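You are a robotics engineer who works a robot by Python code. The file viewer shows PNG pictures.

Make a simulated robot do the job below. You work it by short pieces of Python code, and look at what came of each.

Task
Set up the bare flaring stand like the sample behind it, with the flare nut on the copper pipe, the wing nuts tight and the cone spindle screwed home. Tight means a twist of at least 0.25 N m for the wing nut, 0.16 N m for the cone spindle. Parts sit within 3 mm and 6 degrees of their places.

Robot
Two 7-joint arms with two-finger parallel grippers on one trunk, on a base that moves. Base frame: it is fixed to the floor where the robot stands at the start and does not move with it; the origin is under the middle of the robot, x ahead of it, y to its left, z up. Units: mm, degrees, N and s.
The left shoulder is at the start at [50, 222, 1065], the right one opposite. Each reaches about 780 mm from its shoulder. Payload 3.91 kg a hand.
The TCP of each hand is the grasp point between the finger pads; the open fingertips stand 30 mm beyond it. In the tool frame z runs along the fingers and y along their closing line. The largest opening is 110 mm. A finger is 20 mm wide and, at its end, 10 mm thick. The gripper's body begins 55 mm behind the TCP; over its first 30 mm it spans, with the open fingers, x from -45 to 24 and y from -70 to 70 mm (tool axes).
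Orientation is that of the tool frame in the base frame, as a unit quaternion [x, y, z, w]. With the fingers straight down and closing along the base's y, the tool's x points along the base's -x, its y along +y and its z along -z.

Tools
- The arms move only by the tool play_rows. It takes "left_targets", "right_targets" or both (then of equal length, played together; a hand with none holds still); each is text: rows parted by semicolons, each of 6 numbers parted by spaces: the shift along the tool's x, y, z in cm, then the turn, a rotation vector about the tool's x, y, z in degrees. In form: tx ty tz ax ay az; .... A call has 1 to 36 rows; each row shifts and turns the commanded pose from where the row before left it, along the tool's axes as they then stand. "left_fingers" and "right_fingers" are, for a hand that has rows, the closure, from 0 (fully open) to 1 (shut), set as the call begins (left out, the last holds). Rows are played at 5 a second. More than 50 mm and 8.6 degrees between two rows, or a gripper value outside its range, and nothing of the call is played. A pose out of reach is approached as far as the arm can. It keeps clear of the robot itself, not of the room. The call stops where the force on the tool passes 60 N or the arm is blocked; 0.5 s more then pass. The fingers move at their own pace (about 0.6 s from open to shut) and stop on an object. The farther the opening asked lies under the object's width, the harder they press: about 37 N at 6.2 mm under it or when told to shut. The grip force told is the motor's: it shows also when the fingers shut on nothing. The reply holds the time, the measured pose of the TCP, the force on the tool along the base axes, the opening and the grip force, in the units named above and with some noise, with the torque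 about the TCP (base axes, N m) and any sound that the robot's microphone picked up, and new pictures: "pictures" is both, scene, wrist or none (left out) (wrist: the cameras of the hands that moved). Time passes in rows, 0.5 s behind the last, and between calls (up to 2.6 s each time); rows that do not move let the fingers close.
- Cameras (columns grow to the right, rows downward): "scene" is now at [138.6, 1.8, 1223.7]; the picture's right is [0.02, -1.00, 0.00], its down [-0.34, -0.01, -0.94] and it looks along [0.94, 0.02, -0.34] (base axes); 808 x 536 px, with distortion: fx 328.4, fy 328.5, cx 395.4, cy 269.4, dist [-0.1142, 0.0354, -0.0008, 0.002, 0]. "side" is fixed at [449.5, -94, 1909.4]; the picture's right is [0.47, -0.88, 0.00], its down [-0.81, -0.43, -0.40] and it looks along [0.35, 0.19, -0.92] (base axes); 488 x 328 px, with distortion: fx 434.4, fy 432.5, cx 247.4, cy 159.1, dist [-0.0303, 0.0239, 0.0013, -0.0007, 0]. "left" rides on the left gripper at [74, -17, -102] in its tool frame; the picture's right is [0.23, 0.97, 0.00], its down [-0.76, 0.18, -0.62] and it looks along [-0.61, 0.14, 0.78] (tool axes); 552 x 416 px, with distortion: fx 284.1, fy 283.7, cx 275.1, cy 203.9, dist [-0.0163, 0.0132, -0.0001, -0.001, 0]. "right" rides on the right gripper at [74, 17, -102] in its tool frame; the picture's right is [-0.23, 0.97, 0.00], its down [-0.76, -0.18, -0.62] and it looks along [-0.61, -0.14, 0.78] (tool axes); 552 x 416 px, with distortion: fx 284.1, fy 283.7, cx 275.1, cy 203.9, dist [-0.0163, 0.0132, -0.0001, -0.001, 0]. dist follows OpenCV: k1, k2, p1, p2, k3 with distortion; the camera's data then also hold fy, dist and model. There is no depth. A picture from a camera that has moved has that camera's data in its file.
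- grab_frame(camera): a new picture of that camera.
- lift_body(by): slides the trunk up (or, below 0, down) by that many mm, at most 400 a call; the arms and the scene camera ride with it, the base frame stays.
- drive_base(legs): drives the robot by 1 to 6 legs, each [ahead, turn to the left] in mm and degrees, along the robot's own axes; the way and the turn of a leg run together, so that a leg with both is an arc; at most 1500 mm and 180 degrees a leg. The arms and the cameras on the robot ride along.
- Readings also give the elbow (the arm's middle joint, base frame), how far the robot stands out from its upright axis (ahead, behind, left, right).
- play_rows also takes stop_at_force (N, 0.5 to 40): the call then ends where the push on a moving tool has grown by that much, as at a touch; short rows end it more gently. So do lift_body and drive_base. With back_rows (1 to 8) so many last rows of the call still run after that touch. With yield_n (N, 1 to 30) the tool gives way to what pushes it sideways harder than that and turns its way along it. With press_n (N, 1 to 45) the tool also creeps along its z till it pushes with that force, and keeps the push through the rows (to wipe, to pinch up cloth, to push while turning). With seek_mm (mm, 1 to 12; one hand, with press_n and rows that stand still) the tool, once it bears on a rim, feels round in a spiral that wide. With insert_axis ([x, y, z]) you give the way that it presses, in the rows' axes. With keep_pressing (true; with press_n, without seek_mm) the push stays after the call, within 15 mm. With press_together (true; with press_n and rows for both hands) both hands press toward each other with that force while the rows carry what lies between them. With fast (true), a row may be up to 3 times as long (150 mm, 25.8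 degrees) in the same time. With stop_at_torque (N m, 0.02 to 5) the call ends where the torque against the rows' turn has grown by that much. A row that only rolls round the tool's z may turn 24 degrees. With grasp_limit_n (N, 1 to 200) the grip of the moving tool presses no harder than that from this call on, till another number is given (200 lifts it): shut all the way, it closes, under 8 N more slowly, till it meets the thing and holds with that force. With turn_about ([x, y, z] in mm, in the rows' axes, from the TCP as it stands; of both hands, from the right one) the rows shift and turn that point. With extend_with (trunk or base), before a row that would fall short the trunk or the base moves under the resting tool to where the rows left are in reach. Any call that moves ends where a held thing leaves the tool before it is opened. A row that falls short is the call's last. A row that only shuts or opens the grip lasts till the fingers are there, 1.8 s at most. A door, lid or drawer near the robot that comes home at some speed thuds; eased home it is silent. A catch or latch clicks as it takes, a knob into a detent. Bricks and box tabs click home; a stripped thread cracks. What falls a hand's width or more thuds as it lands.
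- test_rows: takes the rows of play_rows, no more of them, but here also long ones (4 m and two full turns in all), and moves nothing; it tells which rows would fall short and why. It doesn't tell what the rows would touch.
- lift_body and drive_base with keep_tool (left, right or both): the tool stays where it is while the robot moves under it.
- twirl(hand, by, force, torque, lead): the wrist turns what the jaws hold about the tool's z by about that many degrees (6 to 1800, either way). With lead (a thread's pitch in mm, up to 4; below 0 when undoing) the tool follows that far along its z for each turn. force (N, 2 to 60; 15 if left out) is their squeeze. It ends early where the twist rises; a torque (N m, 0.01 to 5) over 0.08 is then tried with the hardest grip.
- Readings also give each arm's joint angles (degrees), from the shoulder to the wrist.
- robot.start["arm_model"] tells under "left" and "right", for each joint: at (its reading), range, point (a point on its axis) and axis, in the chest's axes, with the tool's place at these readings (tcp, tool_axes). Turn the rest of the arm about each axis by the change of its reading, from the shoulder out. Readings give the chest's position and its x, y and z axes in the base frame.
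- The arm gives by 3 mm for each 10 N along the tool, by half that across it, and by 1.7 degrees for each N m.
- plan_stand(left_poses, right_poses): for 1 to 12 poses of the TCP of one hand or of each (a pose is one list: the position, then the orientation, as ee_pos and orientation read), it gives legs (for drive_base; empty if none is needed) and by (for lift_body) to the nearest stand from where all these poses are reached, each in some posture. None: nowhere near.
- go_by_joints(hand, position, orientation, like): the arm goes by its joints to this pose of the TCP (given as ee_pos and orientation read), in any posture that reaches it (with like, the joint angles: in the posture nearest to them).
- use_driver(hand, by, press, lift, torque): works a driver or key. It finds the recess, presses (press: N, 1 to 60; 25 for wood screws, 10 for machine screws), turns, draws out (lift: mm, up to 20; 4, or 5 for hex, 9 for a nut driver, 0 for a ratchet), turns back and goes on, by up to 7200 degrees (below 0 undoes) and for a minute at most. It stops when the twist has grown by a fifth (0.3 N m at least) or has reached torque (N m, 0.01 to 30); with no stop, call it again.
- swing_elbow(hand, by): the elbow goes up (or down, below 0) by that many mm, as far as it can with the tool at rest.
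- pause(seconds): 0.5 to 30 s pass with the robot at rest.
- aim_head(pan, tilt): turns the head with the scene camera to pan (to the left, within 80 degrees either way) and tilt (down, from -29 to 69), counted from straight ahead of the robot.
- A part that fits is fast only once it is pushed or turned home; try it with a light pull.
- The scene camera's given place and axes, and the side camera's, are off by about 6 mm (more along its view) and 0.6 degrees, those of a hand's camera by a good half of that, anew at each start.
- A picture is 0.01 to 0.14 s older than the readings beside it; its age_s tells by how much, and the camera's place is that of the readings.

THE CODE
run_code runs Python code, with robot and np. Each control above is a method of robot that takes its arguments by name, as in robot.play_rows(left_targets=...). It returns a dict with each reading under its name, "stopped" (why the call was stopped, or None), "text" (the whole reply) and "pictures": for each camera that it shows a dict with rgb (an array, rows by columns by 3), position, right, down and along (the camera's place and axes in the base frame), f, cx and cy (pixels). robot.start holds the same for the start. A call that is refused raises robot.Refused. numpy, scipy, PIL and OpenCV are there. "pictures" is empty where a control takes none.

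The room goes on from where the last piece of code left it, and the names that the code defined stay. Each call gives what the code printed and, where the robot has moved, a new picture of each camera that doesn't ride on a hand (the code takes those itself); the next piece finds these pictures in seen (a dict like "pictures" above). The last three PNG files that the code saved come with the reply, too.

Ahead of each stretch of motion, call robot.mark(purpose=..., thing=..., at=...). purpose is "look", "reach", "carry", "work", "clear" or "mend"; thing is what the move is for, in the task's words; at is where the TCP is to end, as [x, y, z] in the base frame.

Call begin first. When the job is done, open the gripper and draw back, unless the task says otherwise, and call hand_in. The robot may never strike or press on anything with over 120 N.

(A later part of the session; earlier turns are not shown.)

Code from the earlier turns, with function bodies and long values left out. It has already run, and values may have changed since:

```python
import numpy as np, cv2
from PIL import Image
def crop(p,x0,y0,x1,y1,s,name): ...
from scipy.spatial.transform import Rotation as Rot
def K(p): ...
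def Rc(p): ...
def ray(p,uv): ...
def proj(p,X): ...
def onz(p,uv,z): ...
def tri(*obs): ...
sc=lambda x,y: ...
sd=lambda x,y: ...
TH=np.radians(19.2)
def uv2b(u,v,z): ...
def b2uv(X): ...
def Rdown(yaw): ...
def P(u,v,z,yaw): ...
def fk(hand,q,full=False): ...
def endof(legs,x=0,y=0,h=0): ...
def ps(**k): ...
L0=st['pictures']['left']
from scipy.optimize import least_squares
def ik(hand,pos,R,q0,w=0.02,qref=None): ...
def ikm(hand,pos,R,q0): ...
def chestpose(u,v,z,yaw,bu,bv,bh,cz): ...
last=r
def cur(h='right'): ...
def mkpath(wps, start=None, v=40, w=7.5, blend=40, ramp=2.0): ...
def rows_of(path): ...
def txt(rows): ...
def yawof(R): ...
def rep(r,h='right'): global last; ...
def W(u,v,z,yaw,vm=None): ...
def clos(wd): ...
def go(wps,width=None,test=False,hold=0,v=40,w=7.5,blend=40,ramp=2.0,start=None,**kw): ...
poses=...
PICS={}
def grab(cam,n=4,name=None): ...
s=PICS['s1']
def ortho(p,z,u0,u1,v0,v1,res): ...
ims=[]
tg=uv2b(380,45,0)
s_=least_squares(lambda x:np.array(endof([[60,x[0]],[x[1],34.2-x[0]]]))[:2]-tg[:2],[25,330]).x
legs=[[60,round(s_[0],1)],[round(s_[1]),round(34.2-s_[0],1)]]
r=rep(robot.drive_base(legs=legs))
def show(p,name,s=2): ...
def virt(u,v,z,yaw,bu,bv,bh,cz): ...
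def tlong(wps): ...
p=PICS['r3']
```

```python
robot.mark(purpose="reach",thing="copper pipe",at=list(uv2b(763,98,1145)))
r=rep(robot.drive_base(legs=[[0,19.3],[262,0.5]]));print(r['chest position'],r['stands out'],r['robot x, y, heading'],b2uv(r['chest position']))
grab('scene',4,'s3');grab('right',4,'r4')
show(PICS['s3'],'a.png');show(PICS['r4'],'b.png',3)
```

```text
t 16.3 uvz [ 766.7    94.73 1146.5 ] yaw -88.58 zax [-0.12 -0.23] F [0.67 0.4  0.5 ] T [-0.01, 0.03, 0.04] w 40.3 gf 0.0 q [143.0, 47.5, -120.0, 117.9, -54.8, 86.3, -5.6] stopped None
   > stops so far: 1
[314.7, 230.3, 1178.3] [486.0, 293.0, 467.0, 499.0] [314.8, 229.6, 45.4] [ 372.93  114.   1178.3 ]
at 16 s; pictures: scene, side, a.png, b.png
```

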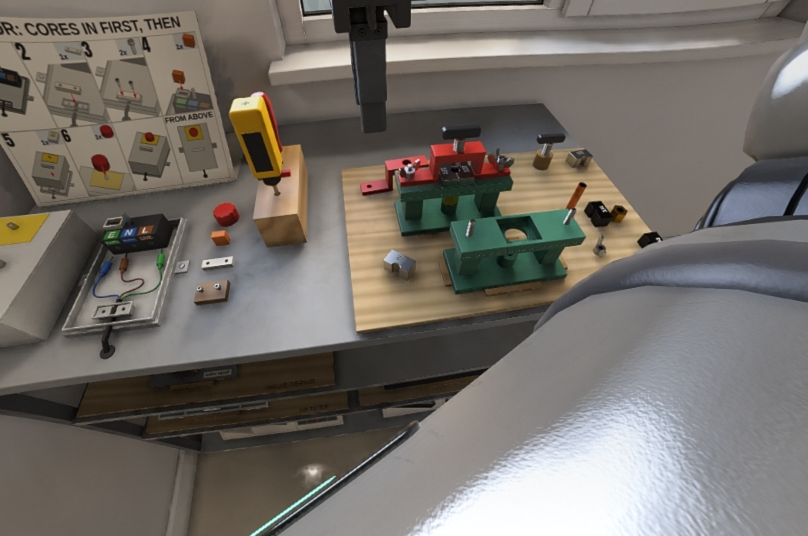

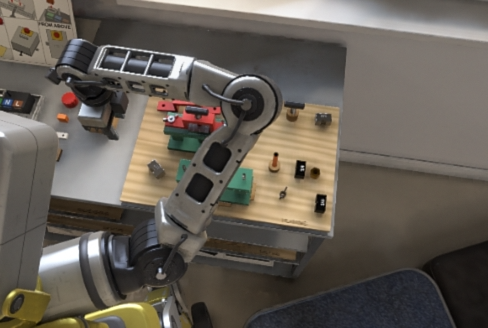

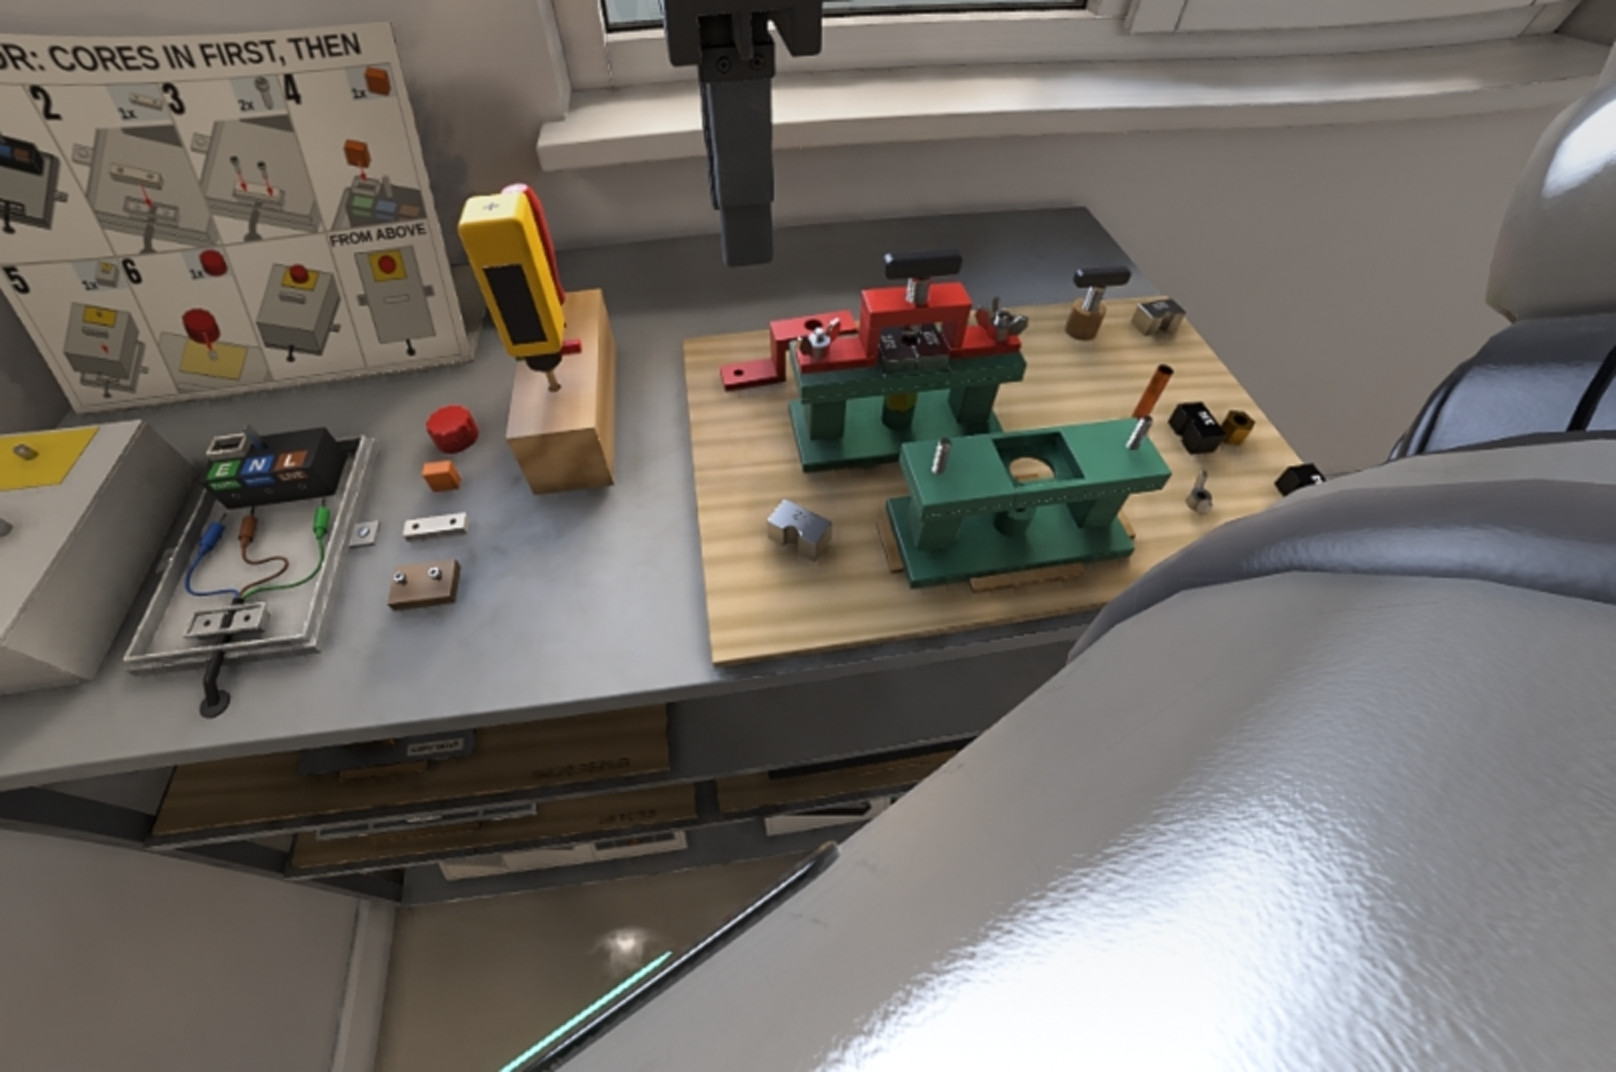

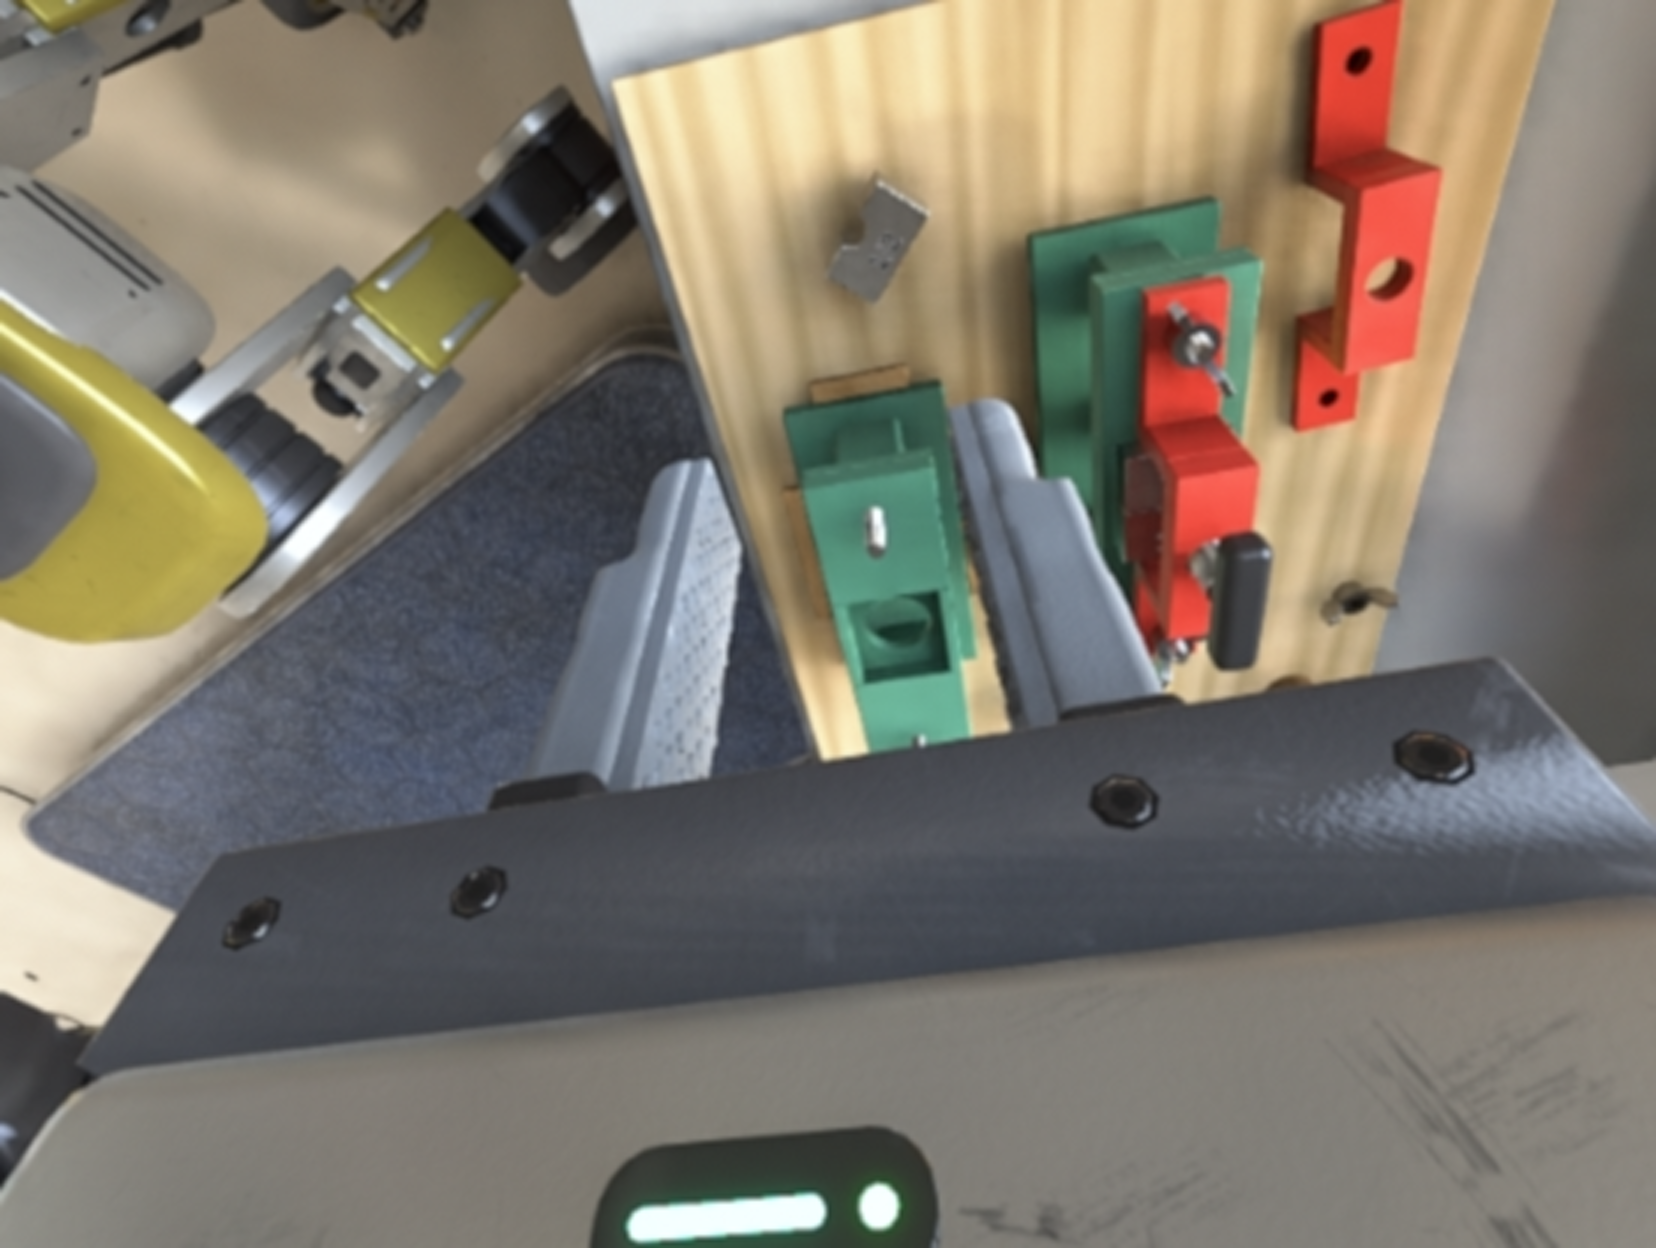

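```python
def camtool(p):
    P_,R_=p['tcp'];return R_.inv().apply(np.array(p['position'])-P_),(R_.inv().as_matrix()@Rc(p).T)
for n in ['r0','r1','r2','r3','r4']:
    a,b=camtool(PICS[n]);print(n,a,np.round(b.T.ravel(),4).tolist())
CT0=np.mean([camtool(PICS[n])[0] for n in ['r0','r1','r2','r3','r4']],0)
CR0=Rot.from_matrix([camtool(PICS[n])[1] for n in ['r0','r1','r2','r3','r4']]).mean()
def toolcam(p,d=np.zeros(6)):
    q=dict(p);M=(Rot.from_rotvec(np.radians(d[3:]))*CR0).as_matrix();q['position']=CT0+d[:3];q['right'],q['down'],q['along']=M.T;return q
def zoom(p,x0,y0,x1,y1,s,name=None,lines=(),marks=(),grid=10,gamma=1.0):
    im=p['rgb'];c=cv2.resize(im[y0:y1,x0:x1],None,fx=s,fy=s,interpolation=cv2.INTER_CUBIC)
    if gamma!=1: c=(255*(c/255.)**gamma).astype(np.uint8)
    c=np.ascontiguousarray(c)
    f=lambda uv:np.round(((np.array(uv)-[x0,y0]+.5)*s-.5)*16).astype(np.int32)
    if grid:
        for x in range((x0+grid-1)//grid*grid,x1,grid):
            X=int((x-x0+.5)*s);cv2.line(c,(X,0),(X,8),(255,255,0),1);cv2.putText(c,str(x),(X-12,20),0,.4,(255,255,0),1)
        for y in range((y0+grid-1)//grid*grid,y1,grid):
            Y=int((y-y0+.5)*s);cv2.line(c,(0,Y),(8,Y),(255,255,0),1);cv2.putText(c,str(y),(10,Y+4),0,.4,(255,255,0),1)
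    for l in lines: cv2.polylines(c,[f(l)],False,(255,0,255),1,cv2.LINE_AA,4)
    for m in marks: cv2.circle(c,tuple(int(v) for v in f(m)),48,(0,255,255),1,cv2.LINE_AA,4)
    if name: Image.fromarray(c).save(name)
    return c
def fingerlines(p,d=np.zeros(6)):
    q=toolcam(p,d);w=p['width']/2
    return [proj(q,[[10,s*w,-30],[10,s*w,30],[-10,s*w,30],[-10,s*w,-30]]) for s in (-1,1)]
zoom(PICS['r3'],190,115,400,275,7,'a.png',fingerlines(PICS['r3']))
zoom(PICS['r0'],100,100,480,290,4,'b.png',fingerlines(PICS['r0']))
zoom(PICS['s3'],350,115,640,305,5,'c.png',gamma=.8);
```

```text
r0 [  73.7   17.2 -102.4] [-0.2252, 0.9743, 0.0013, -0.7622, -0.1754, -0.6231, -0.6069, -0.1413, 0.7822]
r1 [  73.69   17.23 -101.38] [-0.2269, 0.974, 0.0005, -0.7618, -0.1771, -0.6231, -0.6067, -0.1417, 0.7822]
r2 [  72.21   15.48 -102.07] [-0.2261, 0.974, -0.0001, -0.7618, -0.1769, -0.6232, -0.6071, -0.1408, 0.7821]
r3 [  74.96   17.4  -103.38] [-0.2239, 0.9746, 0.0012, -0.7626, -0.1745, -0.623, -0.6068, -0.1405, 0.7823]
r4 [ 74.84  17.94 -99.23] [-0.2293, 0.9733, 0.0021, -0.7616, -0.1781, -0.623, -0.6061, -0.1445, 0.7822]
at 16 s; pictures: a.png, b.png, c.png
```

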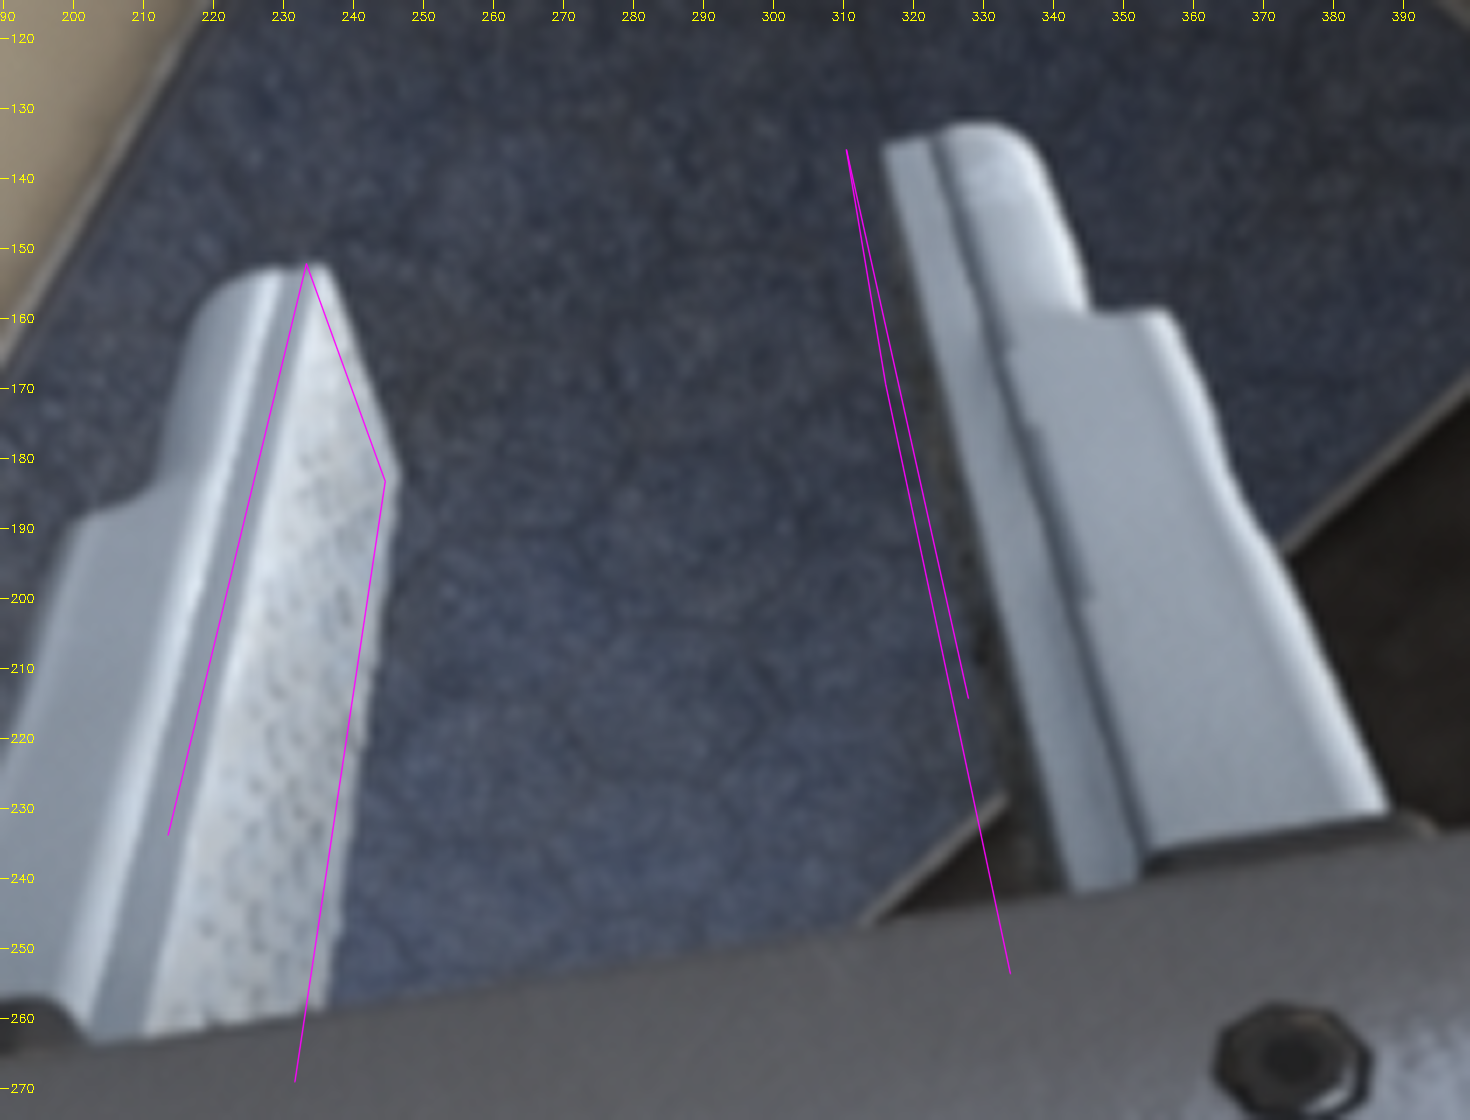

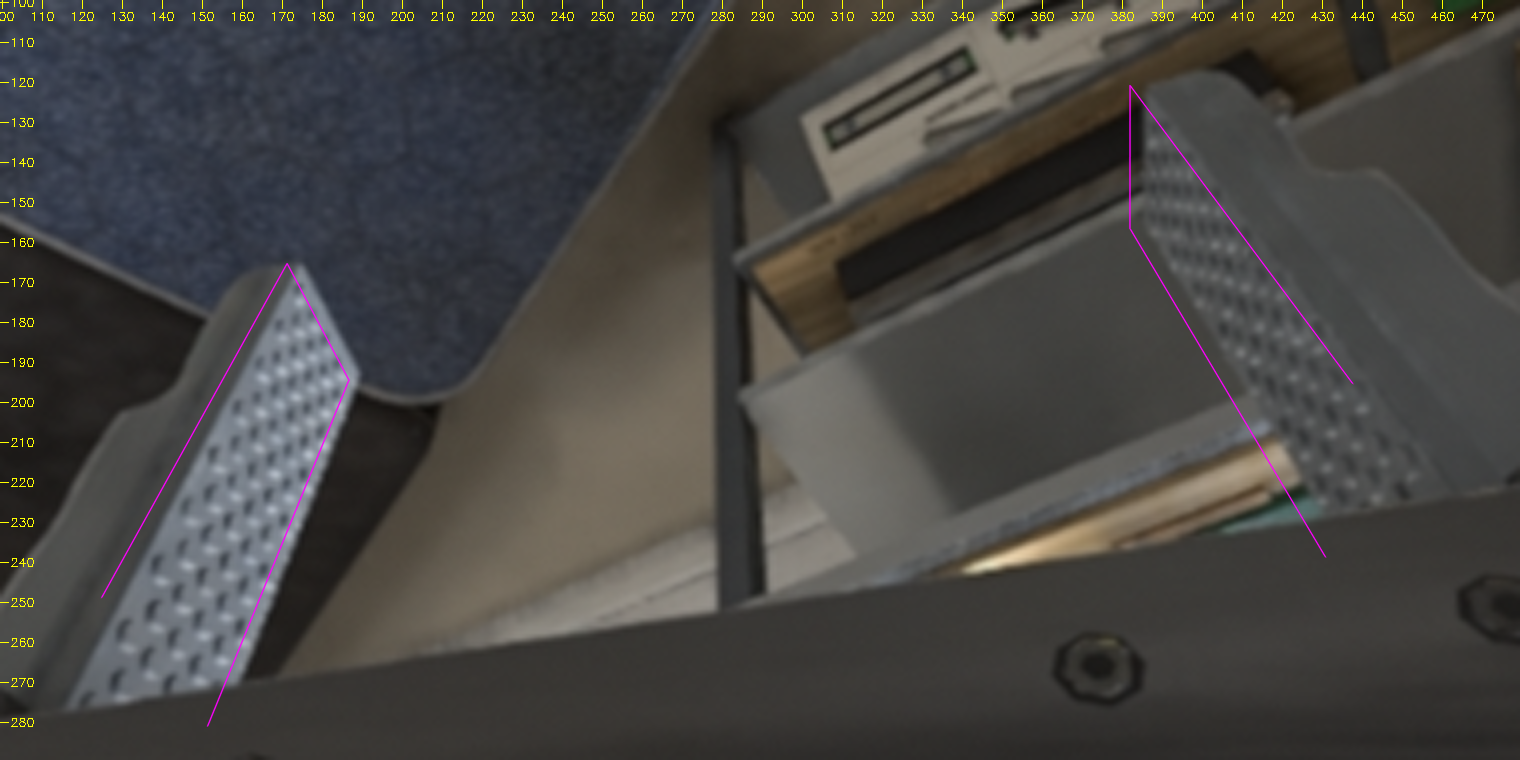

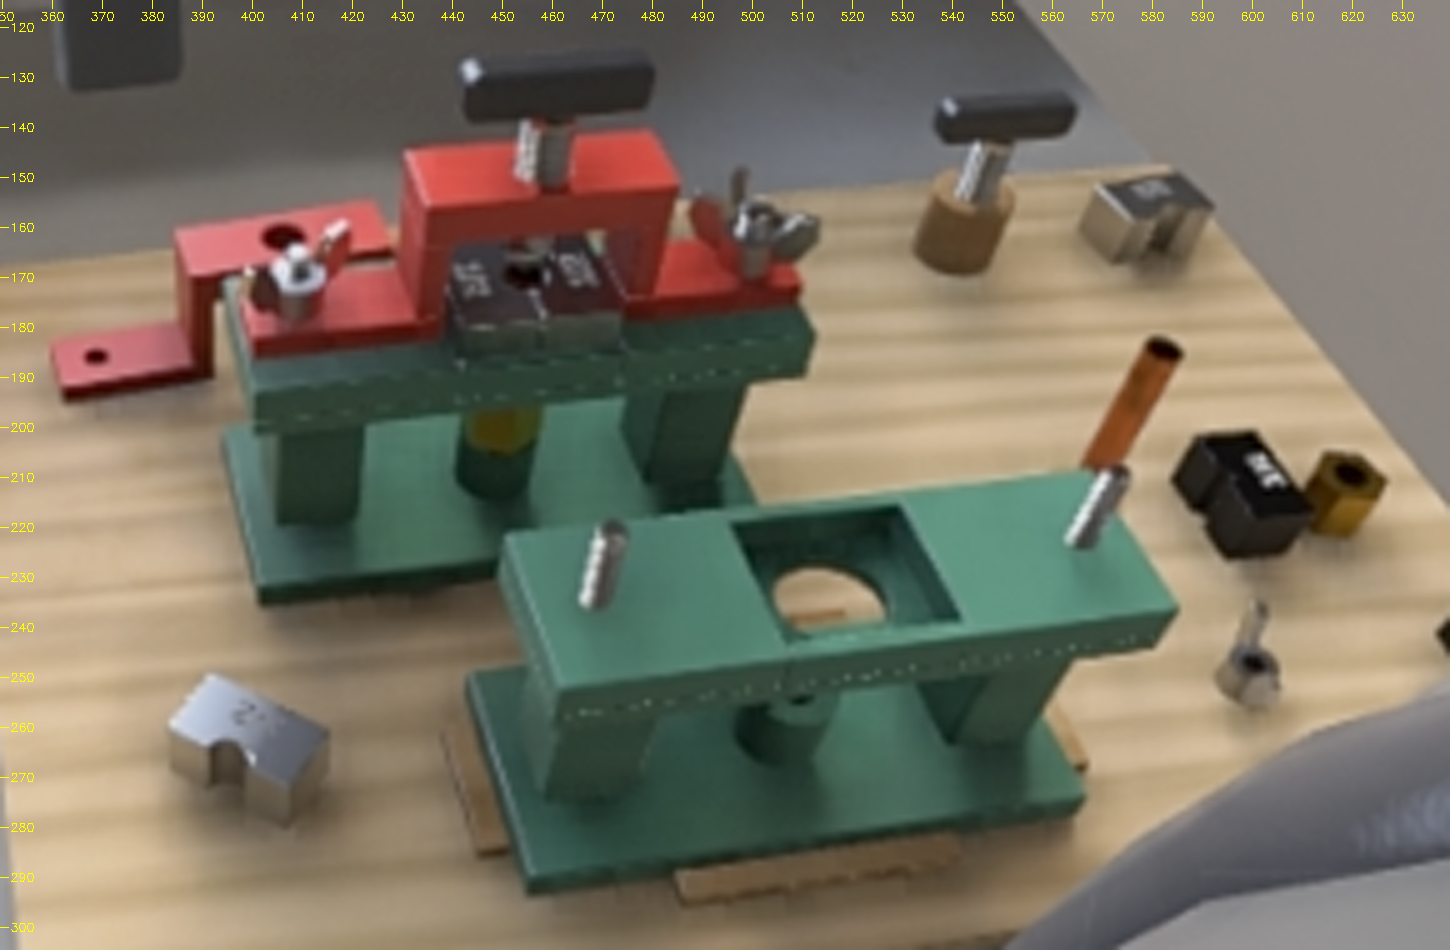

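```python
for i in range(10):
    g=robot.grab_frame(camera='right');p=g['pictures']['right']
    sh=cv2.phaseCorrelate(PICS['r4']['rgb'][0:120,260:480].mean(2),p['rgb'][0:120,260:480].mean(2))[0]
    print(p['position'].tolist(),p['right'].tolist(),p['along'].tolist(),p['age_s'],np.round(sh,2))
print(PICS['r4']['position'],last['right_ee_pos'],last['right_orientation'])
```

```text
[683.4, 418.4, 1245.4] [0.9917, 0.1281, -0.0033] [0.0777, -0.6216, -0.7795] 0.052 [ 0.5  -0.01]
[683.4, 418.4, 1245.4] [0.9917, 0.1281, -0.0033] [0.0777, -0.6216, -0.7795] 0.052 [0.51 0.  ]
[683.4, 418.4, 1245.4] [0.9917, 0.1281, -0.0033] [0.0777, -0.6216, -0.7795] 0.052 [0.5  0.01]
[683.4, 418.4, 1245.4] [0.9917, 0.1281, -0.0033] [0.0777, -0.6216, -0.7795] 0.052 [0.5 0. ]
[683.4, 418.4, 1245.4] [0.9917, 0.1281, -0.0033] [0.0777, -0.6216, -0.7795] 0.052 [0.49 0.01]
[683.4, 418.4, 1245.4] [0.9917, 0.1281, -0.0033] [0.0777, -0.6216, -0.7795] 0.052 [0.5  0.01]
[683.4, 418.4, 1245.4] [0.9917, 0.1281, -0.0033] [0.0777, -0.6216, -0.7795] 0.052 [0.5  0.02]
[683.4, 418.4, 1245.4] [0.9917, 0.1281, -0.0033] [0.0777, -0.6216, -0.7795] 0.052 [0.49 0.01]
[683.4, 418.4, 1245.4] [0.9917, 0.1281, -0.0033] [0.0777, -0.6216, -0.7795] 0.052 [0.5  0.01]
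[683.4, 418.4, 1245.4] [0.9917, 0.1281, -0.0033] [0.0777, -0.6216, -0.7795] 0.052 [0.5  0.03]
[ 683.4  418.4 1245.4] [692.9, 341.6, 1146.5] [0.569, 0.822, -0.002, 0.001]
at 16 s; pictures: none, as the robot has not moved
```

```python
CAL=[]
def addcal(r):
    p=dict(r['pictures']['right']);p['tcp']=(np.array(r['right_ee_pos']),Rot.from_quat(r['right_orientation']));CAL.append(camtool(p));print('cam in tool',CAL[-1][0],np.round(CAL[-1][1].T.ravel(),4).tolist())
robot.mark(purpose="reach",thing="copper pipe",at=list(uv2b(838,-239,950)))
r=go([W(770,-50,1045,-90)],pictures='wrist');addcal(r);print(r['chest position'],r['robot x, y, heading'])
p=grab('right',4,'r5');print(p['position'],r['pictures']['right']['position'])
show(p,'a.png',3)
```

```text
t 18.0 uvz [ 768.67  -51.03 1045.  ] yaw -90.08 zax [0. 0.] F [ 0.22 -0.29 -0.5 ] T [-0.01, 0.02, -0.03] w 40.3 gf 0.0 q [139.3, 87.3, -127.0, 134.8, -79.7, 97.3, -16.4] stopped None
   > right joints allow a turn about the tool's z of: [180.0, -150.0]
   > stops so far: 1
cam in tool [ 73.01  16.85 -99.6 ] [-0.2286, 0.9735, 0.0018, -0.7613, -0.1776, -0.6236, -0.6068, -0.144, 0.7817]
[311.9, 229.0, 1178.0] [314.8, 229.7, 45.4]
[ 734.7  279.1 1144.6] [ 734.7  279.1 1144.6]
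at 18 s; pictures: scene, side, a.png
```

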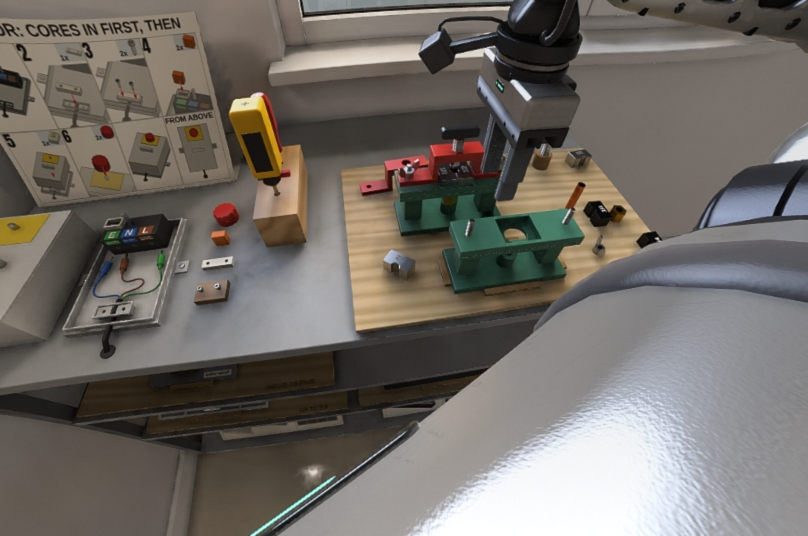

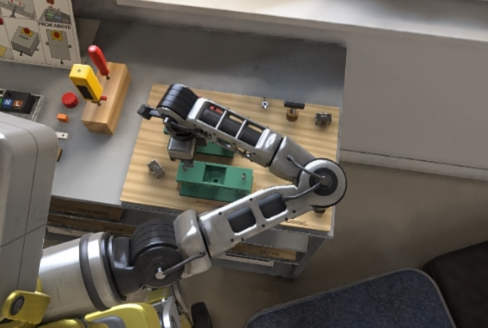

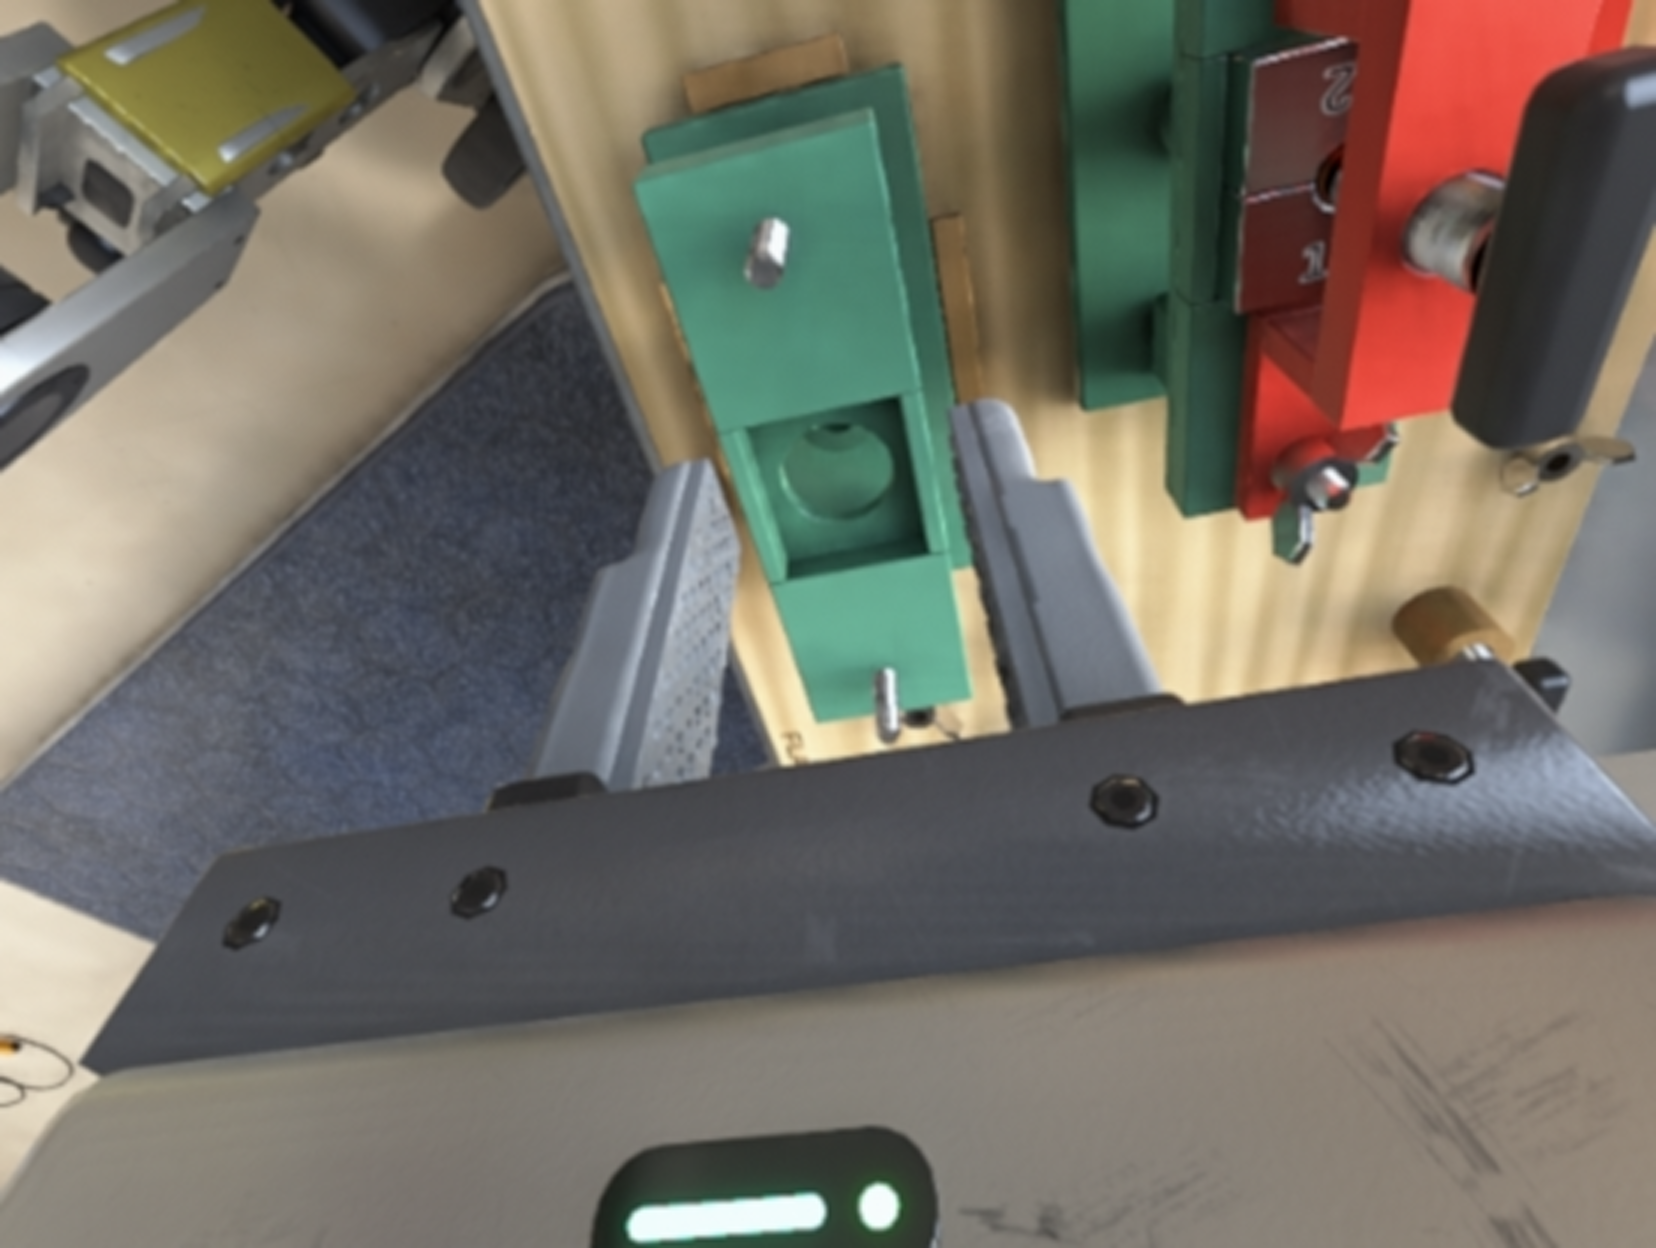

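```python
CT0=np.array([73.7,17.16,-102.2]);ca,sa=0.9739,0.2268
CR0=Rot.from_matrix(np.array([[-sa,ca,0],[-.7819*ca,-.7819*sa,-.6234],[-.6234*ca,-.6234*sa,.7819]]).T)
def tcp_of(p):
    R=Rot.from_matrix(Rc(p).T)*CR0.inv();return np.array(p['position'])-R.apply(CT0),R
def cur(h='right'):
    return tcp_of(robot.grab_frame(camera='right')['pictures']['right'])
def rep(r,h='right'):
    global last
    last=r;p,R=cur(h);pr=np.array(r['right_ee_pos'])
    print('t',r['clock'],'uvz',b2uv(p),'read-cam',b2uv(pr-p),'yaw %.2f'%yawof(R),'zax',b2uv(R.apply([0,0,1]))[:2]*57.3,'F',b2uv(r[h+'_wrist_force']),'T',b2uv(r[h+'_ft_torque']),'w',r[h+'_grip_width'],'gf',r[h+'_grip_force'],'q',r[h+'_joint angles'],'chest',r['chest position'],'stopped',r['stopped'])
    known=('clock','left_','right_ee','right_ori','right_wrist_force:','right_ft_torque:','right_grip','right_joint','right_elbow','trunk travel','robot x','stands out','chest ','head pan','stops so far')
    for l in r['text'].split('\n'):
        if not l.startswith(known): print('   >',l)
    return r
for n in ['r0','r1','r2','r3','r4','r5']:
    p=PICS[n];p['read']=p['tcp'];p['tcp']=tcp_of(p);print(n,b2uv(p['tcp'][0]),b2uv(p['read'][0]-p['tcp'][0]),(p['read'][1]*p['tcp'][1].inv()).as_rotvec(degrees=True))
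def grab(cam,n=4,name=None):
    ims=[]
    for i in range(n):
        g=robot.grab_frame(camera=cam);p=g['pictures'][cam];ims.append(p['rgb'].astype(float))
    p=dict(p);p['rgb']=np.clip(np.mean(ims,0)+.5,0,255).astype(np.uint8);p['cam']=cam;p['tcp']=tcp_of(p) if cam=='right' else cur();p['width']=last['right_grip_width']
    p['read']=(np.array(last['right_ee_pos']),Rot.from_quat(last['right_orientation']))
    if name: PICS[name]=p
    return p
r=go([W(785,-150,1020,-90)])
p=grab('right',4,'r6');show(p,'a.png',3);grab('scene',3,'s4');
```

```text
r0 [ 246.48 -131.64 1220.77] [ 0.02 -0.05 -0.17] [ 0.07 -0.04 -0.09]
r1 [ 264.51 -292.65 1030.15] [-0.04 -0.    0.85] [-0.04 -0.01  0.  ]
r2 [ 262.8  -292.67 1144.76] [ 2.18 -0.05  0.14] [-0.01  0.02 -0.04]
r3 [ 496.38 -152.52 1145.44] [-0.74 -1.13 -1.14] [-0.05 -0.06 -0.17]
r4 [ 767.05   96.   1143.49] [-0.35 -1.27  3.01] [-0.01 -0.12  0.15]
r5 [ 768.04  -51.67 1042.42] [0.63 0.64 2.58] [ 0.03 -0.1   0.1 ]
t 19.3 uvz [ 783.69 -149.64 1021.48] read-cam [-0.92  1.05  0.92] yaw -90.22 zax [-0.09 -0.04] F [-0.7  -0.18 -0.8 ] T [ 0.02 -0.01 -0.04] w 40.3 gf 0.1 q [123.2, 107.3, -109.3, 129.5, -89.2, 105.8, -39.8] chest [313.7, 228.7, 1177.1] stopped None
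   > right joints allow a turn about the tool's z of: [210.0, -130.0]
at 19 s; pictures: scene, side, a.png
```

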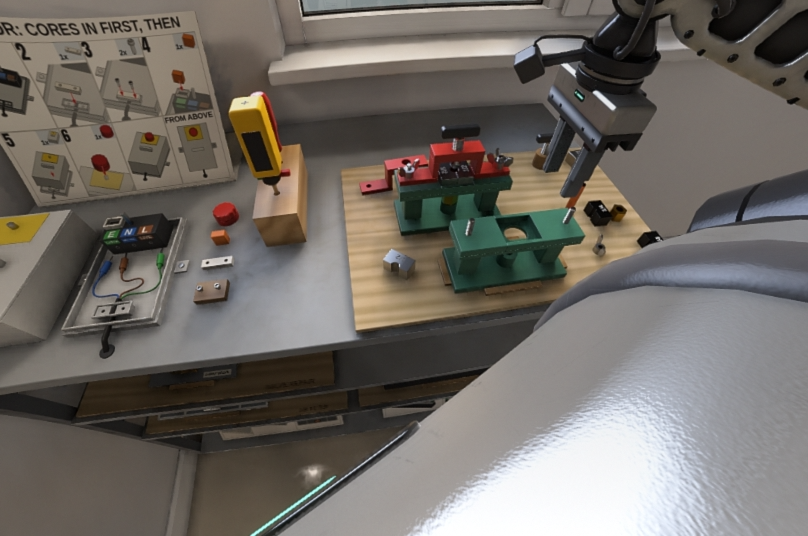

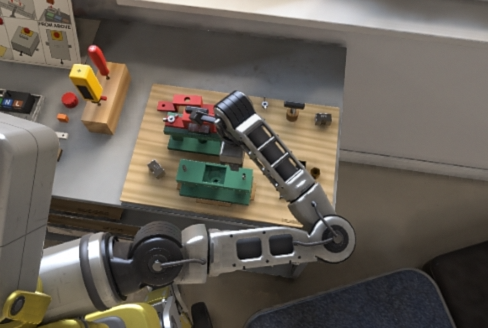

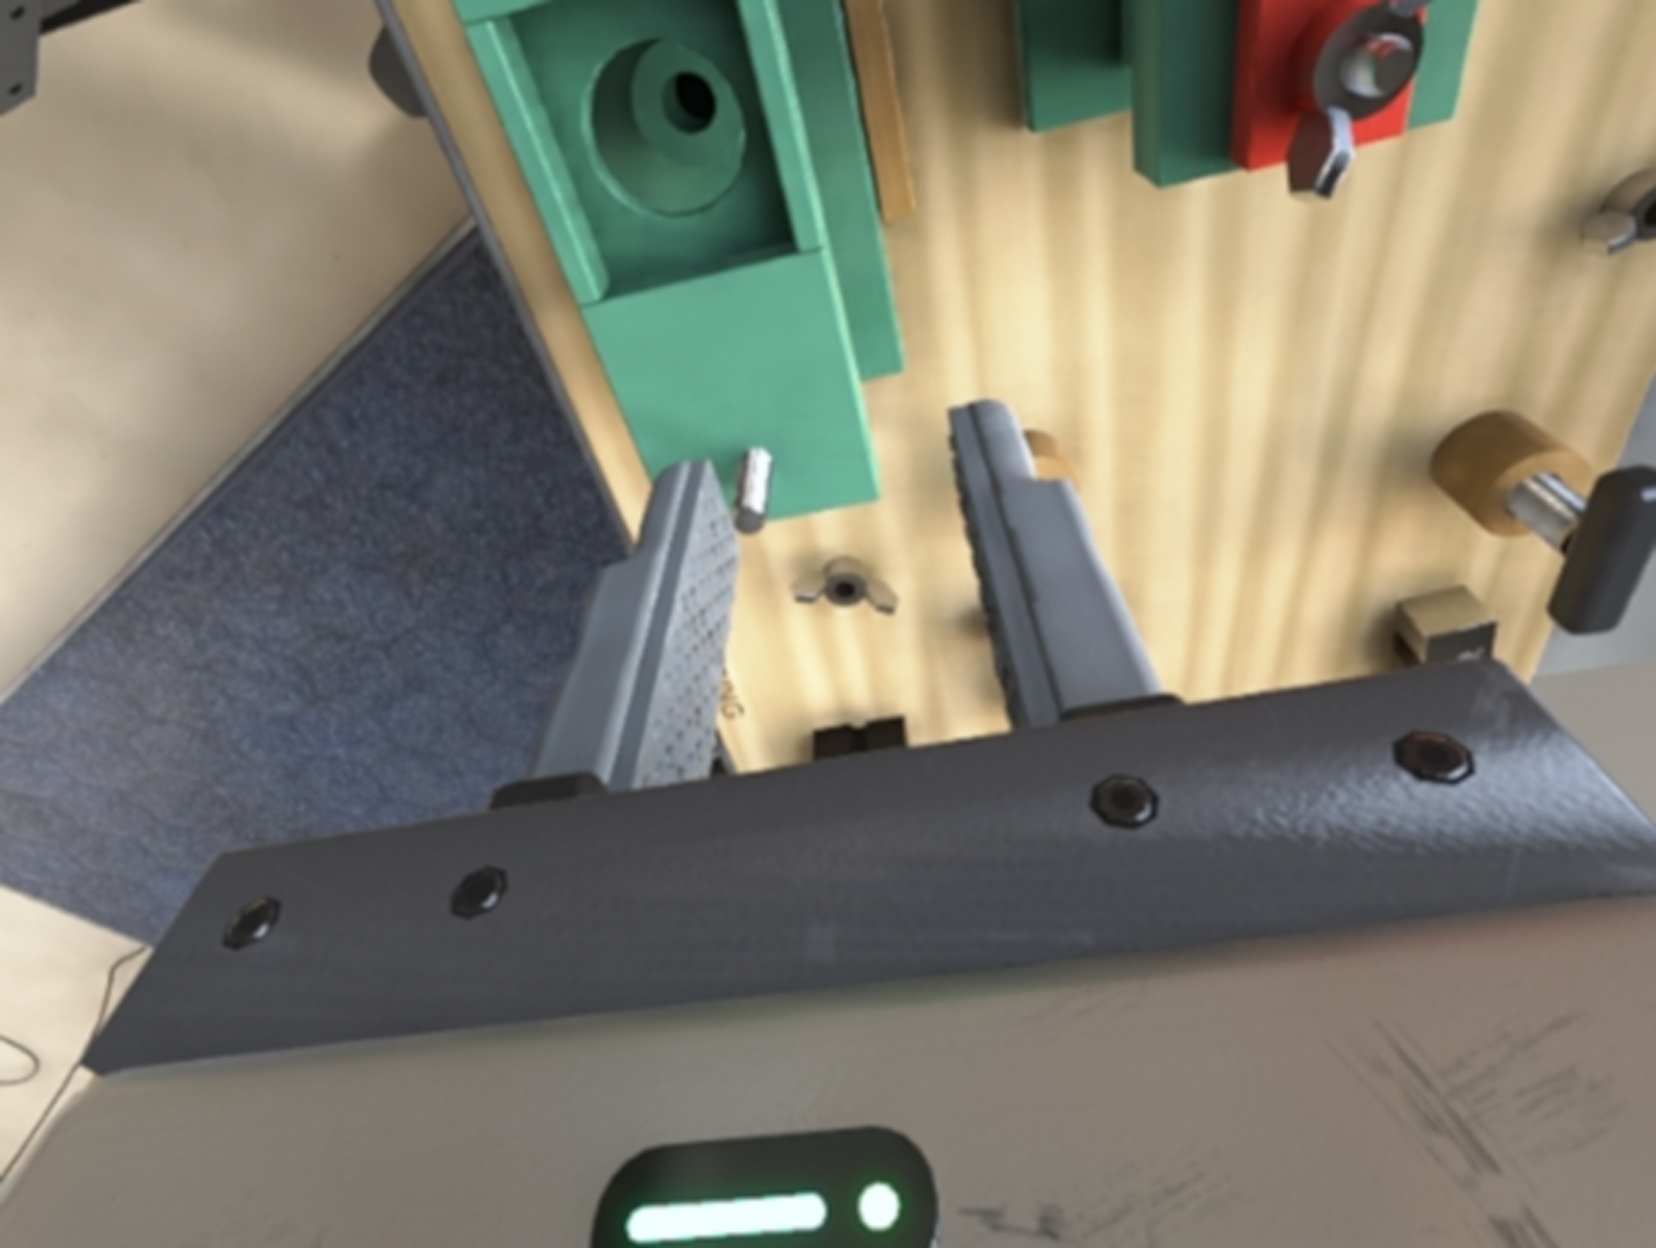

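```python
for n in ['s3','s4']: print(PICS[n]['position'],PICS[n]['along'].tolist())
print(seen['scene']['position'],seen['scene']['along'].tolist())
def ecc(a,b):
    M=np.eye(2,3,dtype=np.float32);cv2.findTransformECC(a.mean(2).astype(np.float32),b.mean(2).astype(np.float32),M,cv2.MOTION_TRANSLATION,(3,100,1e-6),None,1);return M[:,2]
g=grab('scene',3)
print(g['position'],b2uv(cur()[0]))
for q in [PICS['s4'],seen['scene'],g]:
    print(ecc(PICS['s3']['rgb'][200:340,60:260],q['rgb'][200:340,60:260]),ecc(PICS['s3']['rgb'][230:300,380:560],q['rgb'][230:300,380:560]))
C=np.array(last['chest axes']).T;p_,R_=fk('right',last['right_joint angles']);print(b2uv(C@p_+last['chest position']),b2uv(last['right_ee_pos']),last['chest axes'],last['left_ee_pos'])
zoom(PICS['r6'],140,0,320,190,7,'a.png');zoom(PICS['r5'],200,10,340,255,6,'b.png');zoom(PICS['r4'],250,110,340,255,9,'c.png');
```

```text
[ 417.   272.2 1283.1] [0.5644, 0.1007, -0.8193]
[ 415.7  270.9 1282. ] [0.5657, 0.1015, -0.8183]
[ 415.7  270.9 1282. ] [0.5657, 0.1015, -0.8183]
[ 415.7  270.9 1282. ] [ 783.69 -149.64 1021.48]
[-0.33 -0.5 ] [-0.58 -0.82]
[-0.34 -0.5 ] [-0.56 -0.82]
[-0.33 -0.5 ] [-0.57 -0.81]
[ 784.23 -150.76 1021.22] [ 782.77 -148.59 1022.4 ] [[0.705, 0.7092, -0.0001], [-0.7092, 0.705, 0.0], [0.0, 0.0, 1.0]] [449.8, 707.0, 1267.8]
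at 19 s; pictures: a.png, b.png, c.png
```

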